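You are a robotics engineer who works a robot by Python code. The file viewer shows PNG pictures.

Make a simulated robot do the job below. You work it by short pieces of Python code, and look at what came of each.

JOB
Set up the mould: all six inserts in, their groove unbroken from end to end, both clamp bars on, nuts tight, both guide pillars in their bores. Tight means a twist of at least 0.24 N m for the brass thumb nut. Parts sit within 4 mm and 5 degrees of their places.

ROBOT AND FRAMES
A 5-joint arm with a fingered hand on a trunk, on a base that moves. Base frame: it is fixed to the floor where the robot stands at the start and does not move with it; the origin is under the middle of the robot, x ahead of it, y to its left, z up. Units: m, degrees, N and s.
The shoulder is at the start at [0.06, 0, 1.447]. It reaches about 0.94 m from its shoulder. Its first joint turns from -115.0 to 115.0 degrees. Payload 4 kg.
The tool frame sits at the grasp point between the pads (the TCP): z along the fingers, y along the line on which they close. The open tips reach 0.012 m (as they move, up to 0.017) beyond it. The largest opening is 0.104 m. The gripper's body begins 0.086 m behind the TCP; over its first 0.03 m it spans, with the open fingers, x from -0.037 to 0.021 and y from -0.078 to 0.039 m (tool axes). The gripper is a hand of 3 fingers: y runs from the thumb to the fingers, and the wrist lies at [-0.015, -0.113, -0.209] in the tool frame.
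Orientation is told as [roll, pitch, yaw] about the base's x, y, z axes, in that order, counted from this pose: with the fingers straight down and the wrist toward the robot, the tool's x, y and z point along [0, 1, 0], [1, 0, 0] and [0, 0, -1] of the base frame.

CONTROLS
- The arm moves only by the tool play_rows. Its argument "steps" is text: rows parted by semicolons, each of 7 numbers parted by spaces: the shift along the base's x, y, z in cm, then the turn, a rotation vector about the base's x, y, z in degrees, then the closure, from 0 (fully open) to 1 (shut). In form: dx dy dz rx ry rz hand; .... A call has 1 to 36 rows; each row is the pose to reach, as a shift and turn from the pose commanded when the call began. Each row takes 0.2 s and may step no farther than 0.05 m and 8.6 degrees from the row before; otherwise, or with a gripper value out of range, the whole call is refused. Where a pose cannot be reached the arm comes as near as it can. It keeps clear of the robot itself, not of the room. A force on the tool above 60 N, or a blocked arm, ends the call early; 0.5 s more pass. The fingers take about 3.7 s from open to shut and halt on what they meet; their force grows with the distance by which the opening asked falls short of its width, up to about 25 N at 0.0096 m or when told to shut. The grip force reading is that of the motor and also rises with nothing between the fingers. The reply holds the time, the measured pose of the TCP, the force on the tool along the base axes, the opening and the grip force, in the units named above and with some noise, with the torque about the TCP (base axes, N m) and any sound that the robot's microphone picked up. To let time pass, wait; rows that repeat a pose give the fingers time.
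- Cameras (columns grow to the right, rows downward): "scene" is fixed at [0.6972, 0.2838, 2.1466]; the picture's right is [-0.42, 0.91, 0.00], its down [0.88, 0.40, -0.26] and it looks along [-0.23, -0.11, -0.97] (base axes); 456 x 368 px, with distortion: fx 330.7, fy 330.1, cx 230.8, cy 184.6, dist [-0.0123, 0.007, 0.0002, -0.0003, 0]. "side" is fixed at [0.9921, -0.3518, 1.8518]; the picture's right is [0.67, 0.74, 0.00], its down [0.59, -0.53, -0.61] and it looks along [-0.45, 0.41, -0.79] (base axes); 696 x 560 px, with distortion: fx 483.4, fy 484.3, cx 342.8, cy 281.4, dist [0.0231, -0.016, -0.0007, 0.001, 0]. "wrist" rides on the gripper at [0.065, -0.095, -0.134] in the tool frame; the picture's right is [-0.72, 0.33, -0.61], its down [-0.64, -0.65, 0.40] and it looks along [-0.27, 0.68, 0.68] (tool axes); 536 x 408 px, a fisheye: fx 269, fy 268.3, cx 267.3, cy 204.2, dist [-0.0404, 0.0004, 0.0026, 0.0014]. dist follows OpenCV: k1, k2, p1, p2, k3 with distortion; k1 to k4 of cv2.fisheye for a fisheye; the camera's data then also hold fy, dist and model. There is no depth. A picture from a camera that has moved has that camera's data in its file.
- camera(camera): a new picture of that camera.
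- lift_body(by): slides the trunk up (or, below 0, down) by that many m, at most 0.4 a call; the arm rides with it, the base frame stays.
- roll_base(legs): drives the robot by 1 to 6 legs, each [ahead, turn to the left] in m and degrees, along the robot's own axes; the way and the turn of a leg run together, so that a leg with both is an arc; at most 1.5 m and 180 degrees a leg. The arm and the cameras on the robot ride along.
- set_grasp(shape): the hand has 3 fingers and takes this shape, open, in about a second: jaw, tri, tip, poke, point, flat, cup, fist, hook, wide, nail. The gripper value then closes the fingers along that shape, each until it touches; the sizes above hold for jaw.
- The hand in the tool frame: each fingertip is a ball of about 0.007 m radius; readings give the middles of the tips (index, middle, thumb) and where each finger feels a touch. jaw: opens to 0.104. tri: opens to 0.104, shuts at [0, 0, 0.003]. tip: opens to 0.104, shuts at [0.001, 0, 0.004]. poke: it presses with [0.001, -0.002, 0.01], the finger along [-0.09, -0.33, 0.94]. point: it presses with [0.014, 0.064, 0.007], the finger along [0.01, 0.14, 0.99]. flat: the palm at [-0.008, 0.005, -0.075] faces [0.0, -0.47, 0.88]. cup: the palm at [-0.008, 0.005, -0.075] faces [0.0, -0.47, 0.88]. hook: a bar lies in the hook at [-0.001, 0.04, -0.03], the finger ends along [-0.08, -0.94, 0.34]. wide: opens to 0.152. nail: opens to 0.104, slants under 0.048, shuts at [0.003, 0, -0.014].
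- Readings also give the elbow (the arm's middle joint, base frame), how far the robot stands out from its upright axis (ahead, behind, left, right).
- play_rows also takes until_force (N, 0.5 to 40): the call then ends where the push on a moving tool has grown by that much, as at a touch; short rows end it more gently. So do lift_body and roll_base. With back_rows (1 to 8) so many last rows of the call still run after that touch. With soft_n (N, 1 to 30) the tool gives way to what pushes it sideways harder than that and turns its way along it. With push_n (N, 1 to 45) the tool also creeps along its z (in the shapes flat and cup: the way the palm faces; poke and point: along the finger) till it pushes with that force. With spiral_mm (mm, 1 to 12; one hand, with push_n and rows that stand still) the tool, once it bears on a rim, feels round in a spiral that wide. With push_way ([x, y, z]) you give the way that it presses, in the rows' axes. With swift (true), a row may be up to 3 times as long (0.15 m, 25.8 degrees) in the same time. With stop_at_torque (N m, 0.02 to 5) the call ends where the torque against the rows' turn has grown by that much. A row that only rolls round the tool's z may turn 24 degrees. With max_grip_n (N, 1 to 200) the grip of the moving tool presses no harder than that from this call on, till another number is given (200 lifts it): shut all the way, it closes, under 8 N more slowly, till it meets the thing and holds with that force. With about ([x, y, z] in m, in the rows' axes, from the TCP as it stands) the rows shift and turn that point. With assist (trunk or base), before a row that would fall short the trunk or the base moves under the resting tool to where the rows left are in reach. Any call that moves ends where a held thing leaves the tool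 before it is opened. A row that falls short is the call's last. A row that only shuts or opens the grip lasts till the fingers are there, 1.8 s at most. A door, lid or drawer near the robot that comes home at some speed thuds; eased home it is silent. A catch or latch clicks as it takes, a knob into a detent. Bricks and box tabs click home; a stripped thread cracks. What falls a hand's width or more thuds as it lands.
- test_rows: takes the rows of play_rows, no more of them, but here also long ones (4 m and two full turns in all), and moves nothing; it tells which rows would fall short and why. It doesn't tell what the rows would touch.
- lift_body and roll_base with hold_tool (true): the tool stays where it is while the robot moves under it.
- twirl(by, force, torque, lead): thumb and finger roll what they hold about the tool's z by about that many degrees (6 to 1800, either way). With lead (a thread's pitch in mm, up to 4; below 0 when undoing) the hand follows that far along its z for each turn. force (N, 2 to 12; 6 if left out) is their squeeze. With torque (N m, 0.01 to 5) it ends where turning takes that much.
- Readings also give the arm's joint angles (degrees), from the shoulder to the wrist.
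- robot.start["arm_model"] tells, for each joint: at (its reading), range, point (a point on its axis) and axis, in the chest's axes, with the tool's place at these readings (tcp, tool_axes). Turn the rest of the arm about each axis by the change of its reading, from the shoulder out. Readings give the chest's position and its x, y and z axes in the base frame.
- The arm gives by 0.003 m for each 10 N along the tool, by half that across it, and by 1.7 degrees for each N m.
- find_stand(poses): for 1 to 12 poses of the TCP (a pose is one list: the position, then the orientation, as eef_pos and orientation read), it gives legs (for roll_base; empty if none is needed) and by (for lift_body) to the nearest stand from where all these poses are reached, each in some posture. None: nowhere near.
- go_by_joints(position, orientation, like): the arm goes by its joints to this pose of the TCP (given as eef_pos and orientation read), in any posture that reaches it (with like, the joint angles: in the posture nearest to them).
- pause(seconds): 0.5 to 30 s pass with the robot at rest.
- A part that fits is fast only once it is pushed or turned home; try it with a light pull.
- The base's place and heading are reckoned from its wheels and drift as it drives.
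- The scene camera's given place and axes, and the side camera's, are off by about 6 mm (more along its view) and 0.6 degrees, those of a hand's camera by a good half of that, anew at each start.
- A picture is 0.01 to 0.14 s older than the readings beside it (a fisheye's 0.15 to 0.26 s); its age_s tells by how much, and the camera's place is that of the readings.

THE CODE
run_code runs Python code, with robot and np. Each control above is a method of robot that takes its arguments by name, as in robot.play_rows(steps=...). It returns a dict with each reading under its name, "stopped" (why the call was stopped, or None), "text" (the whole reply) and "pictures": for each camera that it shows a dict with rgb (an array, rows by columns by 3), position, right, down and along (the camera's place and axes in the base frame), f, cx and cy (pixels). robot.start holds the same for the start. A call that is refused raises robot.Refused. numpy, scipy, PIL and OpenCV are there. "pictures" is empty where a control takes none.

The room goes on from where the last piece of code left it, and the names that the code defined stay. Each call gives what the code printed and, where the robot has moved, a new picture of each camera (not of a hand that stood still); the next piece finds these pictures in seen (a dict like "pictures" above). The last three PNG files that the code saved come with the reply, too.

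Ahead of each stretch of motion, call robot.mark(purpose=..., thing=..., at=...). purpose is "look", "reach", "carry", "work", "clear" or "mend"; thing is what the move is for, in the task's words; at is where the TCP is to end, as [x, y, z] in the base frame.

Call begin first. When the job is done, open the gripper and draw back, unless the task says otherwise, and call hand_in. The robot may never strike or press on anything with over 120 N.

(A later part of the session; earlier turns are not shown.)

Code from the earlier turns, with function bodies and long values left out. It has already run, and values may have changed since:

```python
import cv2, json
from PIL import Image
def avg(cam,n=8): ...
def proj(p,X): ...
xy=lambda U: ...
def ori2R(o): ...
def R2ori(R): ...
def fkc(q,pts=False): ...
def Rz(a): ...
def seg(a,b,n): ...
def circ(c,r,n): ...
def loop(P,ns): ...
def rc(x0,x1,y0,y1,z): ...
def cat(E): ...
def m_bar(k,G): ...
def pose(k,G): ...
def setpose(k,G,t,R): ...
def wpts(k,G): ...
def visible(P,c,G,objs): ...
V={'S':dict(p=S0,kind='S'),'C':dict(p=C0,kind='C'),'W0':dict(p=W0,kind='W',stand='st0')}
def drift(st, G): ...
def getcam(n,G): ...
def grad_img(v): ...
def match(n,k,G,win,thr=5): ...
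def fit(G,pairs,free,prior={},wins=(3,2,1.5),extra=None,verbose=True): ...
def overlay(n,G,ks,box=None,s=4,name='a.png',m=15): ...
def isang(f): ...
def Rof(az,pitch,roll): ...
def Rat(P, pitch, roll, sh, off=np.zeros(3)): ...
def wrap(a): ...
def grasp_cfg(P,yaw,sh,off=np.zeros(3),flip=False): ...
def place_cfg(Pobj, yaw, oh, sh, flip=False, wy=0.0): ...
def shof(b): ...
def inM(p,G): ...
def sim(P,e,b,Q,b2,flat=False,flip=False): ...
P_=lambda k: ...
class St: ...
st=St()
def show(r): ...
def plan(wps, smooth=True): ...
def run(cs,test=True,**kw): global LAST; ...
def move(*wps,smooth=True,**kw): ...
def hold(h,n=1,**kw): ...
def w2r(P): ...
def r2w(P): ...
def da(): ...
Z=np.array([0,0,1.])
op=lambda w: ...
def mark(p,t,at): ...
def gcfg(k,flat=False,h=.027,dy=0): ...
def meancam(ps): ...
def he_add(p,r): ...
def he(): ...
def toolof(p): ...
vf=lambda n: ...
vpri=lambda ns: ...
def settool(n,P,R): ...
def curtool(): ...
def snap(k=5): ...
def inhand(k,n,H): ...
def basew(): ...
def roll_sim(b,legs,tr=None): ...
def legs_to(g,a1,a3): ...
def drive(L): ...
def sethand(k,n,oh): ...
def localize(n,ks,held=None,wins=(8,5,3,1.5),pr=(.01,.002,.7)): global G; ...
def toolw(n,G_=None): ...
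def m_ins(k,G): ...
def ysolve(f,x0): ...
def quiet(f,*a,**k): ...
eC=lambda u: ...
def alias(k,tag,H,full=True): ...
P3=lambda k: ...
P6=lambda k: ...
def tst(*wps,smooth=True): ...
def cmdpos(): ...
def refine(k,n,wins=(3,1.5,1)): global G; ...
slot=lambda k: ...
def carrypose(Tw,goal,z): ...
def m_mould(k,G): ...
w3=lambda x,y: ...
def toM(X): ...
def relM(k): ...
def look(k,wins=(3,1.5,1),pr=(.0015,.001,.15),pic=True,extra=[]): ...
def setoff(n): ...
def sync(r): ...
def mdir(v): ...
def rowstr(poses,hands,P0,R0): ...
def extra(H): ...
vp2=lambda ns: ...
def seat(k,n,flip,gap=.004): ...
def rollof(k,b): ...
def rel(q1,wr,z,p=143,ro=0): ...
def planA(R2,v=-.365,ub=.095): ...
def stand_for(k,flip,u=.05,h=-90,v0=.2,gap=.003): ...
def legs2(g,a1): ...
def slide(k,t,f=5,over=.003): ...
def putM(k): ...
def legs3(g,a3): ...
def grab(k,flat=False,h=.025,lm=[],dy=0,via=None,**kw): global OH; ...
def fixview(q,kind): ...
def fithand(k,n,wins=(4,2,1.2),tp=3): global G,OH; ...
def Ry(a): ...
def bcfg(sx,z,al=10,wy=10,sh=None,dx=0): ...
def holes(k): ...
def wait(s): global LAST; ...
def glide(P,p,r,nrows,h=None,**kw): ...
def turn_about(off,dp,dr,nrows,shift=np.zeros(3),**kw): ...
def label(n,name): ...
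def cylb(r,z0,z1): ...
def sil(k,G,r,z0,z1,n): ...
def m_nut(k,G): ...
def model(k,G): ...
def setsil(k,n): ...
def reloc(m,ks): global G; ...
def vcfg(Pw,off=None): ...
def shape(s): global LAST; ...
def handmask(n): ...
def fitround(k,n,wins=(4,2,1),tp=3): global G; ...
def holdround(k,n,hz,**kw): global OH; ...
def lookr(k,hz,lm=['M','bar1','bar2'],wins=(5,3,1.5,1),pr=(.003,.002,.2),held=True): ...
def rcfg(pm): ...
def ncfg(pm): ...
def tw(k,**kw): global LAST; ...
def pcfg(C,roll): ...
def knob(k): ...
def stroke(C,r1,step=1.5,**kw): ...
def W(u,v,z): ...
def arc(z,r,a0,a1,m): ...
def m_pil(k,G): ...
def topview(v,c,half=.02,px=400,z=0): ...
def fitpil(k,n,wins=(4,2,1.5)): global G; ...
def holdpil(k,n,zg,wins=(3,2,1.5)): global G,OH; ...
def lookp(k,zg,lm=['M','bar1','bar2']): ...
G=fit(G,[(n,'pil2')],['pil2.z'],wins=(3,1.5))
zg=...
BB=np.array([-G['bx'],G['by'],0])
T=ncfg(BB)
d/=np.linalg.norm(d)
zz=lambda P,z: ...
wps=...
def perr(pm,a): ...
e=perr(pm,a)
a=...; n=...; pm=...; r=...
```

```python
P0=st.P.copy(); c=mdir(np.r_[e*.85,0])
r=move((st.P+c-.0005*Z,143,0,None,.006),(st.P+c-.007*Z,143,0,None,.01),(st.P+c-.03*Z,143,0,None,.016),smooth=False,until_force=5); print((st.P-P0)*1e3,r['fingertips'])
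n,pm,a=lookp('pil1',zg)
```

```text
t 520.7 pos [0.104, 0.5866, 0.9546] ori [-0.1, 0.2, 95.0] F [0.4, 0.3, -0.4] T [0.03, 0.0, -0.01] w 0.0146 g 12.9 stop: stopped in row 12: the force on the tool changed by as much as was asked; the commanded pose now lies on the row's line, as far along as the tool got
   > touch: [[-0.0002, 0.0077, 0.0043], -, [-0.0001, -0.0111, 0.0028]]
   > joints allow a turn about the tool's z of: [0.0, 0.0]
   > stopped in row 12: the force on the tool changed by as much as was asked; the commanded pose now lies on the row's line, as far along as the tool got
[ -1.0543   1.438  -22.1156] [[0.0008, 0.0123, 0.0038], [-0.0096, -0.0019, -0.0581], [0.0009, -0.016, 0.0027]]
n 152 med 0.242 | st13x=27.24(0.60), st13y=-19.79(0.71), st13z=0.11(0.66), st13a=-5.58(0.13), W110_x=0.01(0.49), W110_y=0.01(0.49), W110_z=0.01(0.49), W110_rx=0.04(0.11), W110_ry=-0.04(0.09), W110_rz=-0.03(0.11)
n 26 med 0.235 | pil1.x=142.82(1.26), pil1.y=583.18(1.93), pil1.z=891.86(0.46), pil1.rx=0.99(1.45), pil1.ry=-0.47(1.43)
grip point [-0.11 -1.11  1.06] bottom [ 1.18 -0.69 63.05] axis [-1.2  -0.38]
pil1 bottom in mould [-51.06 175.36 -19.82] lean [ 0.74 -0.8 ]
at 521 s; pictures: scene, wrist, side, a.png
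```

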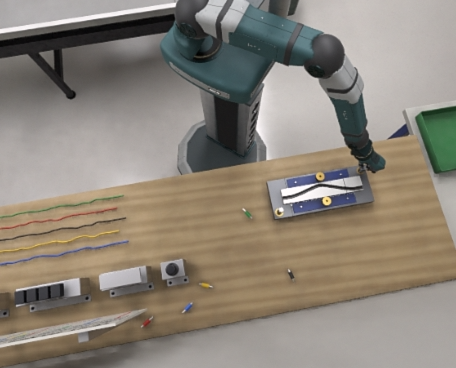

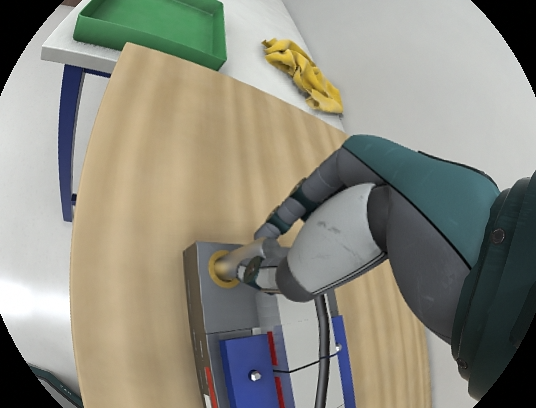

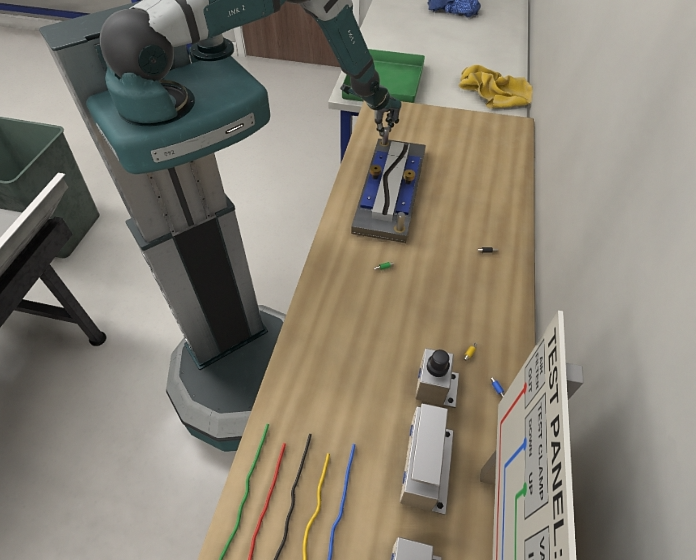

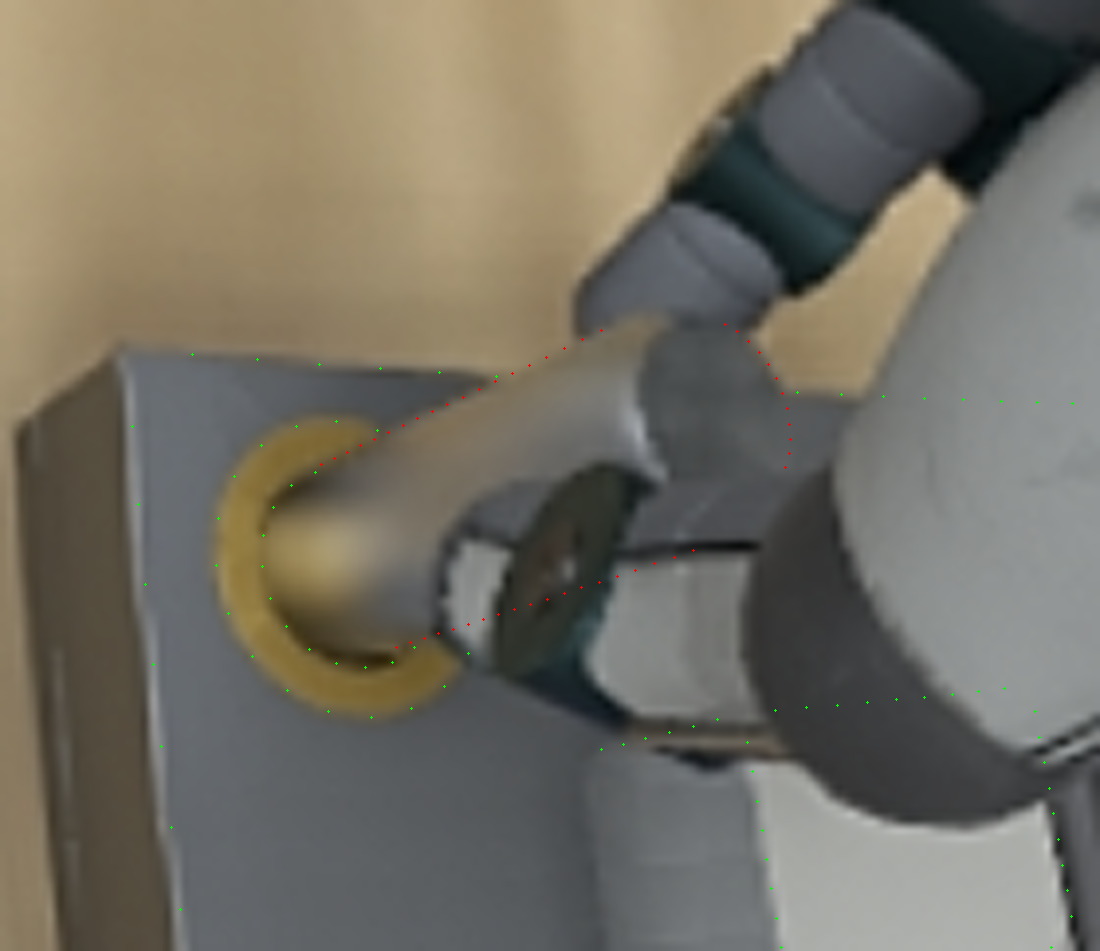

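```python
P0=st.P.copy(); mark('work','guide pillar',st.P)
r=move((st.P-.005*Z,143,0,None,.006),smooth=False,until_force=6); print((st.P-P0)*1e3,r['fingertips'])
assert r['stopped'] and (P0-st.P)[2]<.003
E=W(.47,.06,1.10); mark('clear','guide pillar',E); r=hold(op(.032),1); print(r['fingertips'])
assert 'touch' not in r
d=(E-st.P)*[1,1,0]; d/=np.linalg.norm(d)
r=move((st.P+.04*Z,143,0,None,.09),(st.P+.09*Z+.04*d,143,0,op(.05),.18),(E,143,0,0.,.2))
setpose('pil1',G,inM(BB+[0,0,-.0205],G),np.eye(3))
n=snap(); localize(n,['M','bar1','bar2'],wins=(8,5,3,1.5),pr=(.005,.003,.3))
for k in('pil1','pil2','nut1','nut2'): setsil(k,n)
overlay(n,G,['M','bar1','bar2','pil1','pil2','nut1','nut2'],s=2.2)
qs=avg('side',10); qc_=avg('scene',10)
Image.fromarray(cv2.resize(qs['rgb'][115:255,335:445],None,fx=8,fy=8,interpolation=cv2.INTER_CUBIC)).save('b.png')
Image.fromarray(cv2.resize(qc_['rgb'][150:235,255:390],None,fx=9,fy=9,interpolation=cv2.INTER_CUBIC)).save('c.png')
```

```text
t 522.4 pos [0.1066, 0.5856, 0.9544] ori [-0.1, 0.2, 94.9] F [-1.4, -0.9, 0.8] T [-0.02, 0.03, 0.04] w 0.0146 g 13.0 stop: stopped in row 5: the force on the tool changed by as much as was asked; the commanded pose now lies on the row's line, as far along as the tool got
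   > touch: [[-0.0002, 0.0078, 0.0037], -, [0.001, -0.0106, 0.0029]]
   > joints allow a turn about the tool's z of: [0.0, 0.0]
   > stopped in row 5: the force on the tool changed by as much as was asked; the commanded pose now lies on the row's line, as far along as the tool got
[ 0.0213  0.008  -1.0027] [[0.0008, 0.0123, 0.0038], [-0.0096, -0.0019, -0.0581], [0.0009, -0.016, 0.0027]]
t 523.7 pos [0.1061, 0.5859, 0.9535] ori [-0.1, 0.2, 94.9] F [-0.3, -0.6, 0.5] T [0.01, -0.01, 0.02] w 0.0329 g 0.0 stop: None
   > mean force: [-0.39, -0.21, 0.45]
   > joints allow a turn about the tool's z of: [0.0, 0.0]
   err mm [ 1.5 -0.  -0.3] deg [-0.    0.04 -0.1 ]
[[0.0002, 0.0243, 0.0044], [-0.0088, -0.0041, -0.0482], [-0.0004, -0.0241, 0.0035]]
t 527.0 pos [0.3358, 0.3418, 1.0997] ori [0.2, -0.1, 66.0] F [0.3, 0.8, -0.9] T [0.0, -0.01, 0.0] w 0.0911 g 0.0 stop: None
   > joints allow a turn about the tool's z of: [0.0, 0.0]
   err mm [-0.2 -0.6 -0.2] deg [ 0.17  0.14 -0.18]
n 553 med 0.257 | st13x=29.72(0.78), st13y=-19.71(0.68), st13z=-0.57(0.70), st13a=-5.44(0.12), W111_x=0.02(0.50), W111_y=0.00(0.50), W111_z=-0.02(0.49), W111_rx=0.13(0.09), W111_ry=0.07(0.08), W111_rz=0.02(0.11)
at 532 s; pictures: scene, wrist, side, a.png, b.png, c.png
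```

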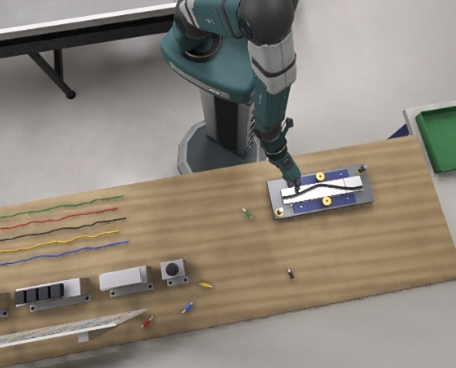

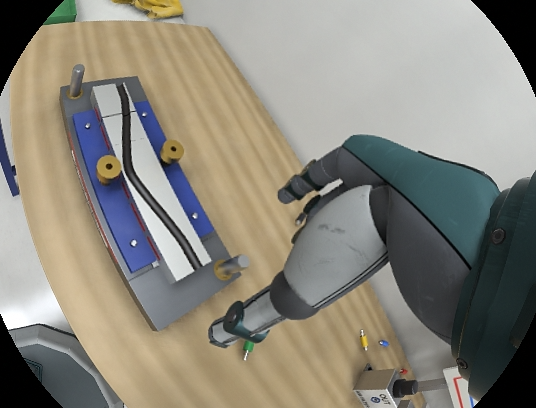

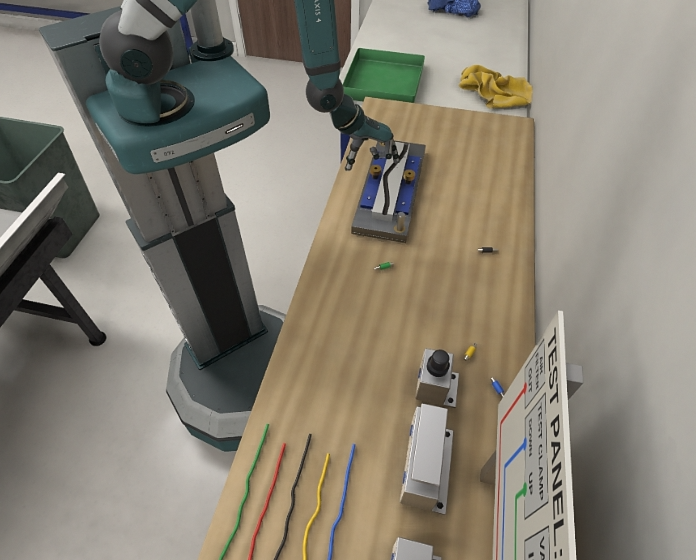

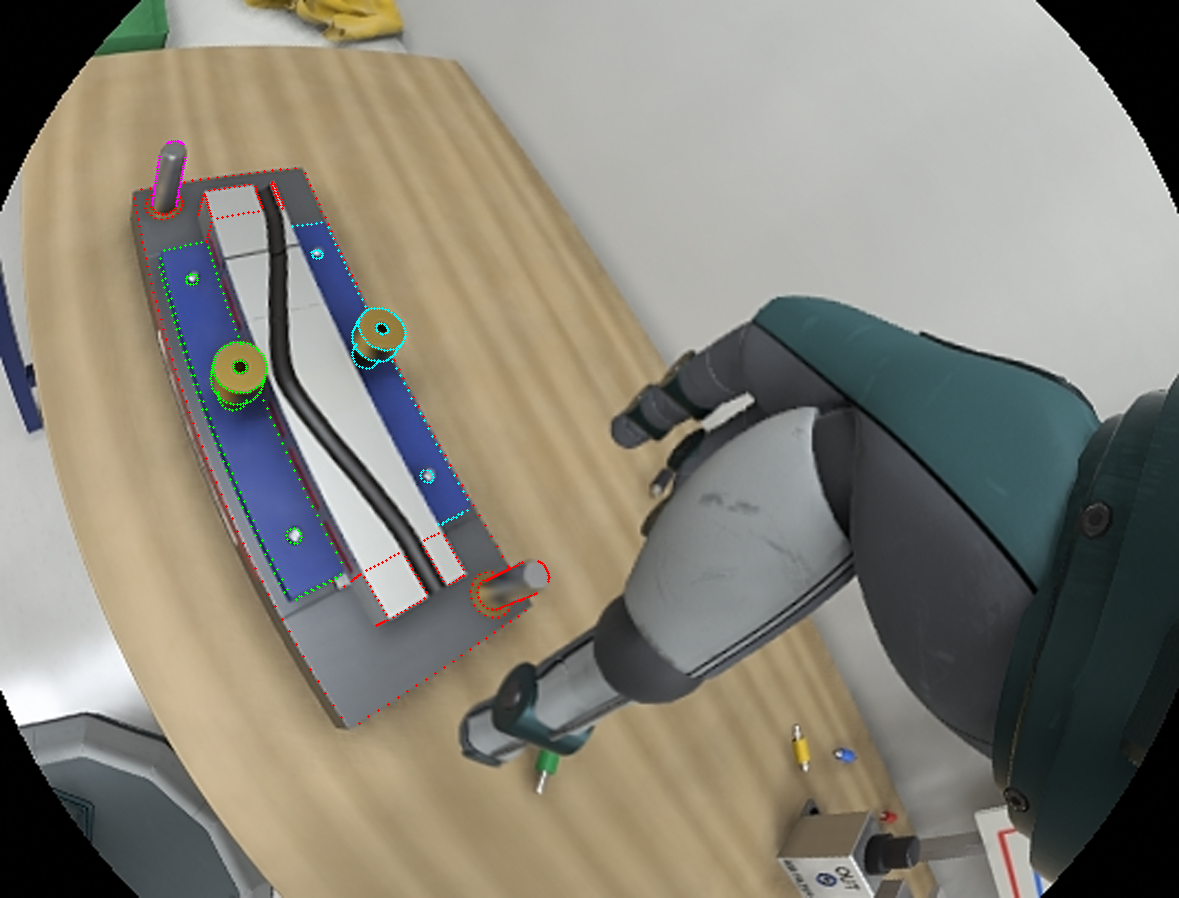

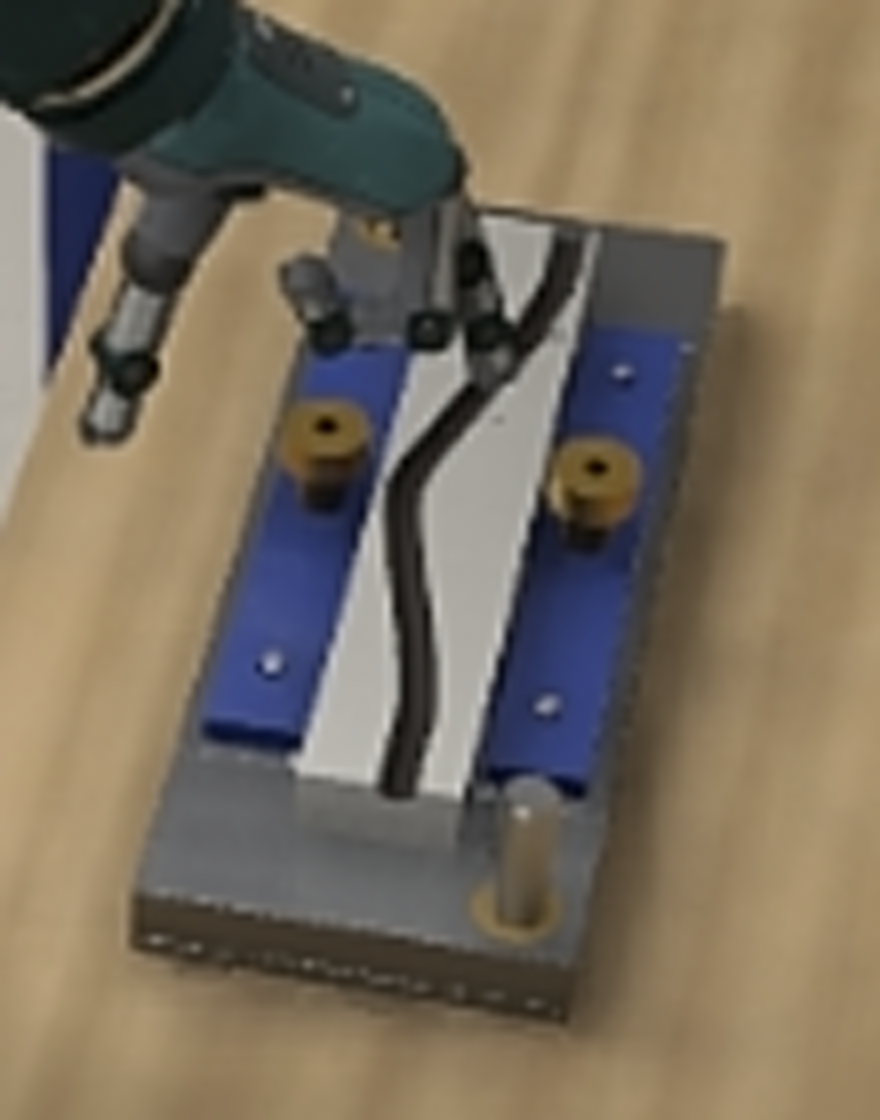

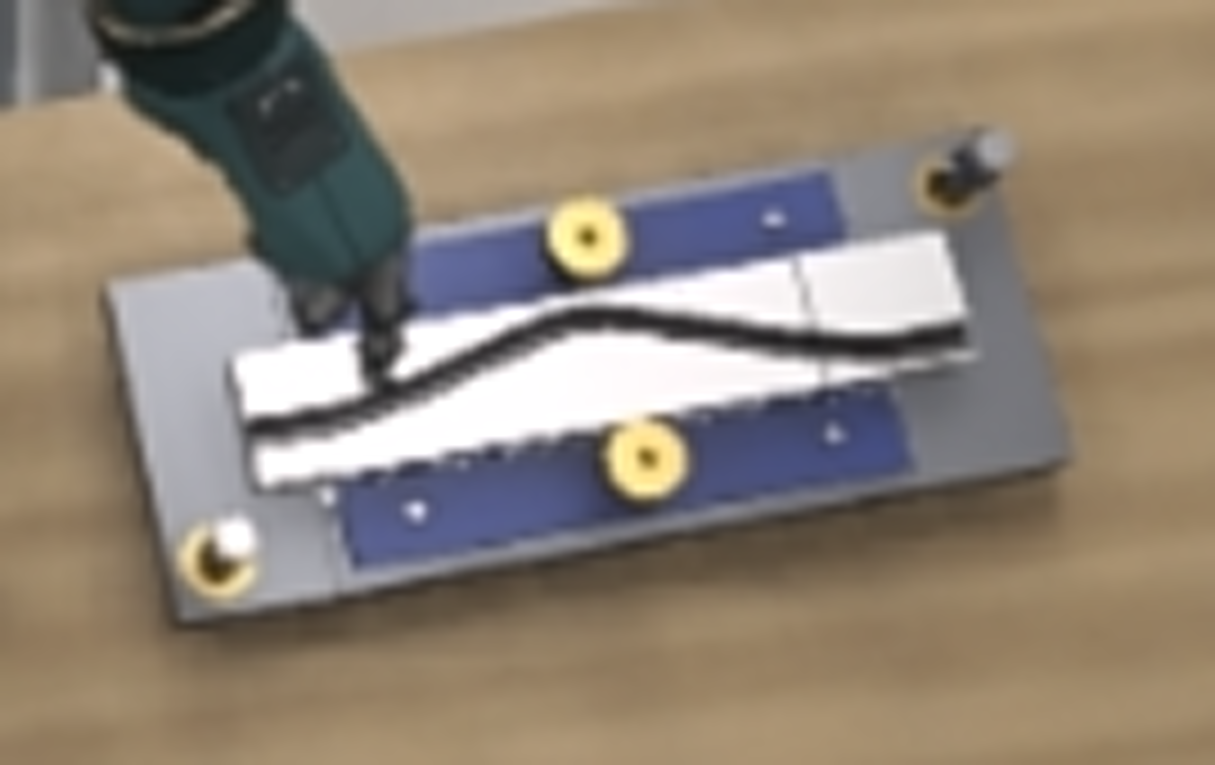

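```python
d1=np.abs(qs['rgb'].astype(float)-V['S']['p']['rgb']).max(2); d2=np.abs(qc_['rgb'].astype(float)-V['C']['p']['rgb']).max(2)
o=np.zeros((560,696+694),np.uint8); o[:,:696]=np.clip(d1*4,0,255); o[:,696:]=cv2.resize(np.clip(d2*4,0,255).astype(np.uint8),(694,560)); Image.fromarray(o).save('a.png')
gx=np.linspace(-.085,.085,510); gy=np.linspace(-.21,.21,1260); Y,X=np.meshgrid(gy,gx); t,R=pose('M',G); P=np.c_[X.ravel(),Y.ravel(),np.full(X.size,.026)]@R.T+t
u=proj(getcam(n,G),P).astype(np.float32).reshape(510,1260,2); Image.fromarray(cv2.remap(V[n]['p']['rgb'],u[...,0],u[...,1],cv2.INTER_CUBIC)).save('b.png')
for k in('pil1','pil2','nut1','nut2'):
    H=fit(G,[(n,k)],[k+'.z'],wins=(2,1.5),verbose=False); print(k,'bottom z mm',round((H[k+'.z']-G['M.z'])*1e3,1))
```

```text
pil1 bottom z mm -20.7
pil2 bottom z mm -21.1
nut1 bottom z mm 10.7
nut2 bottom z mm 10.6
at 532 s; pictures: a.png, b.png
```

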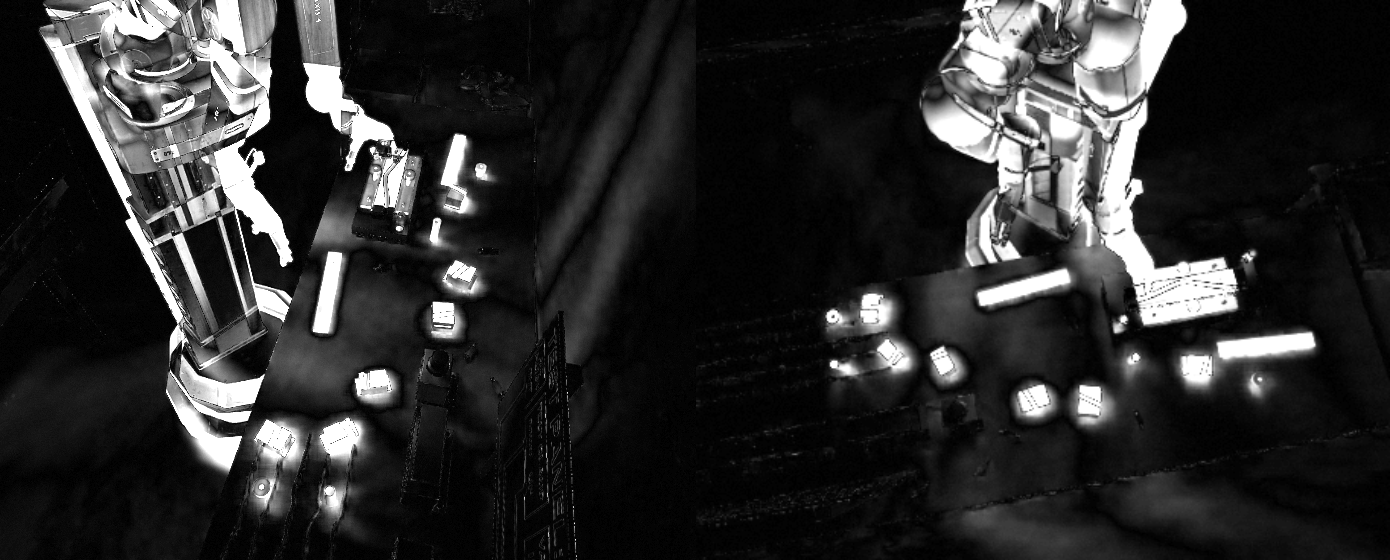

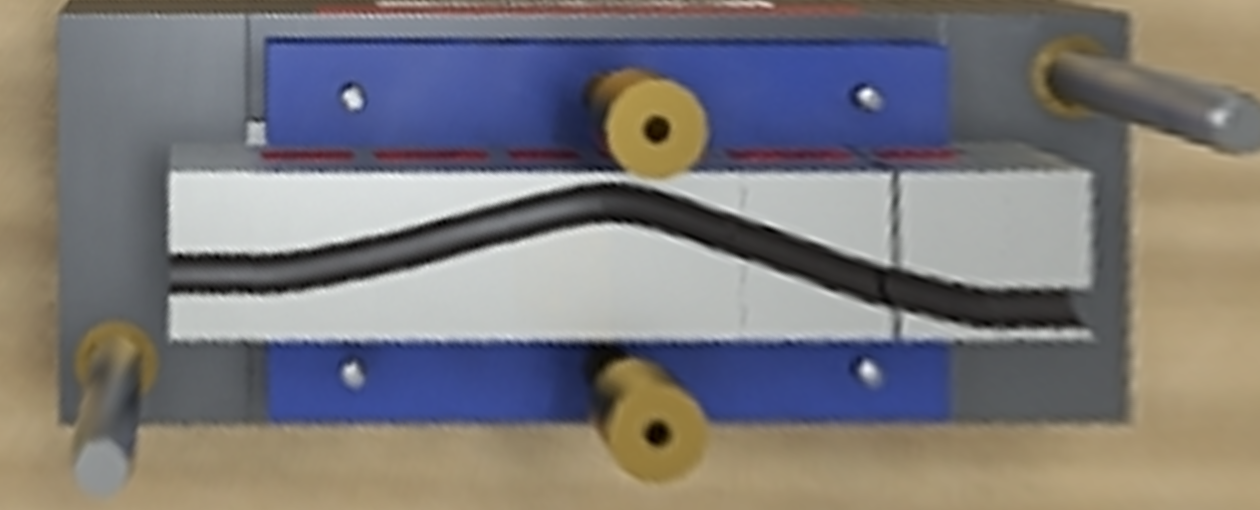

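Request:
hand_in()

```text
Handed in.
```

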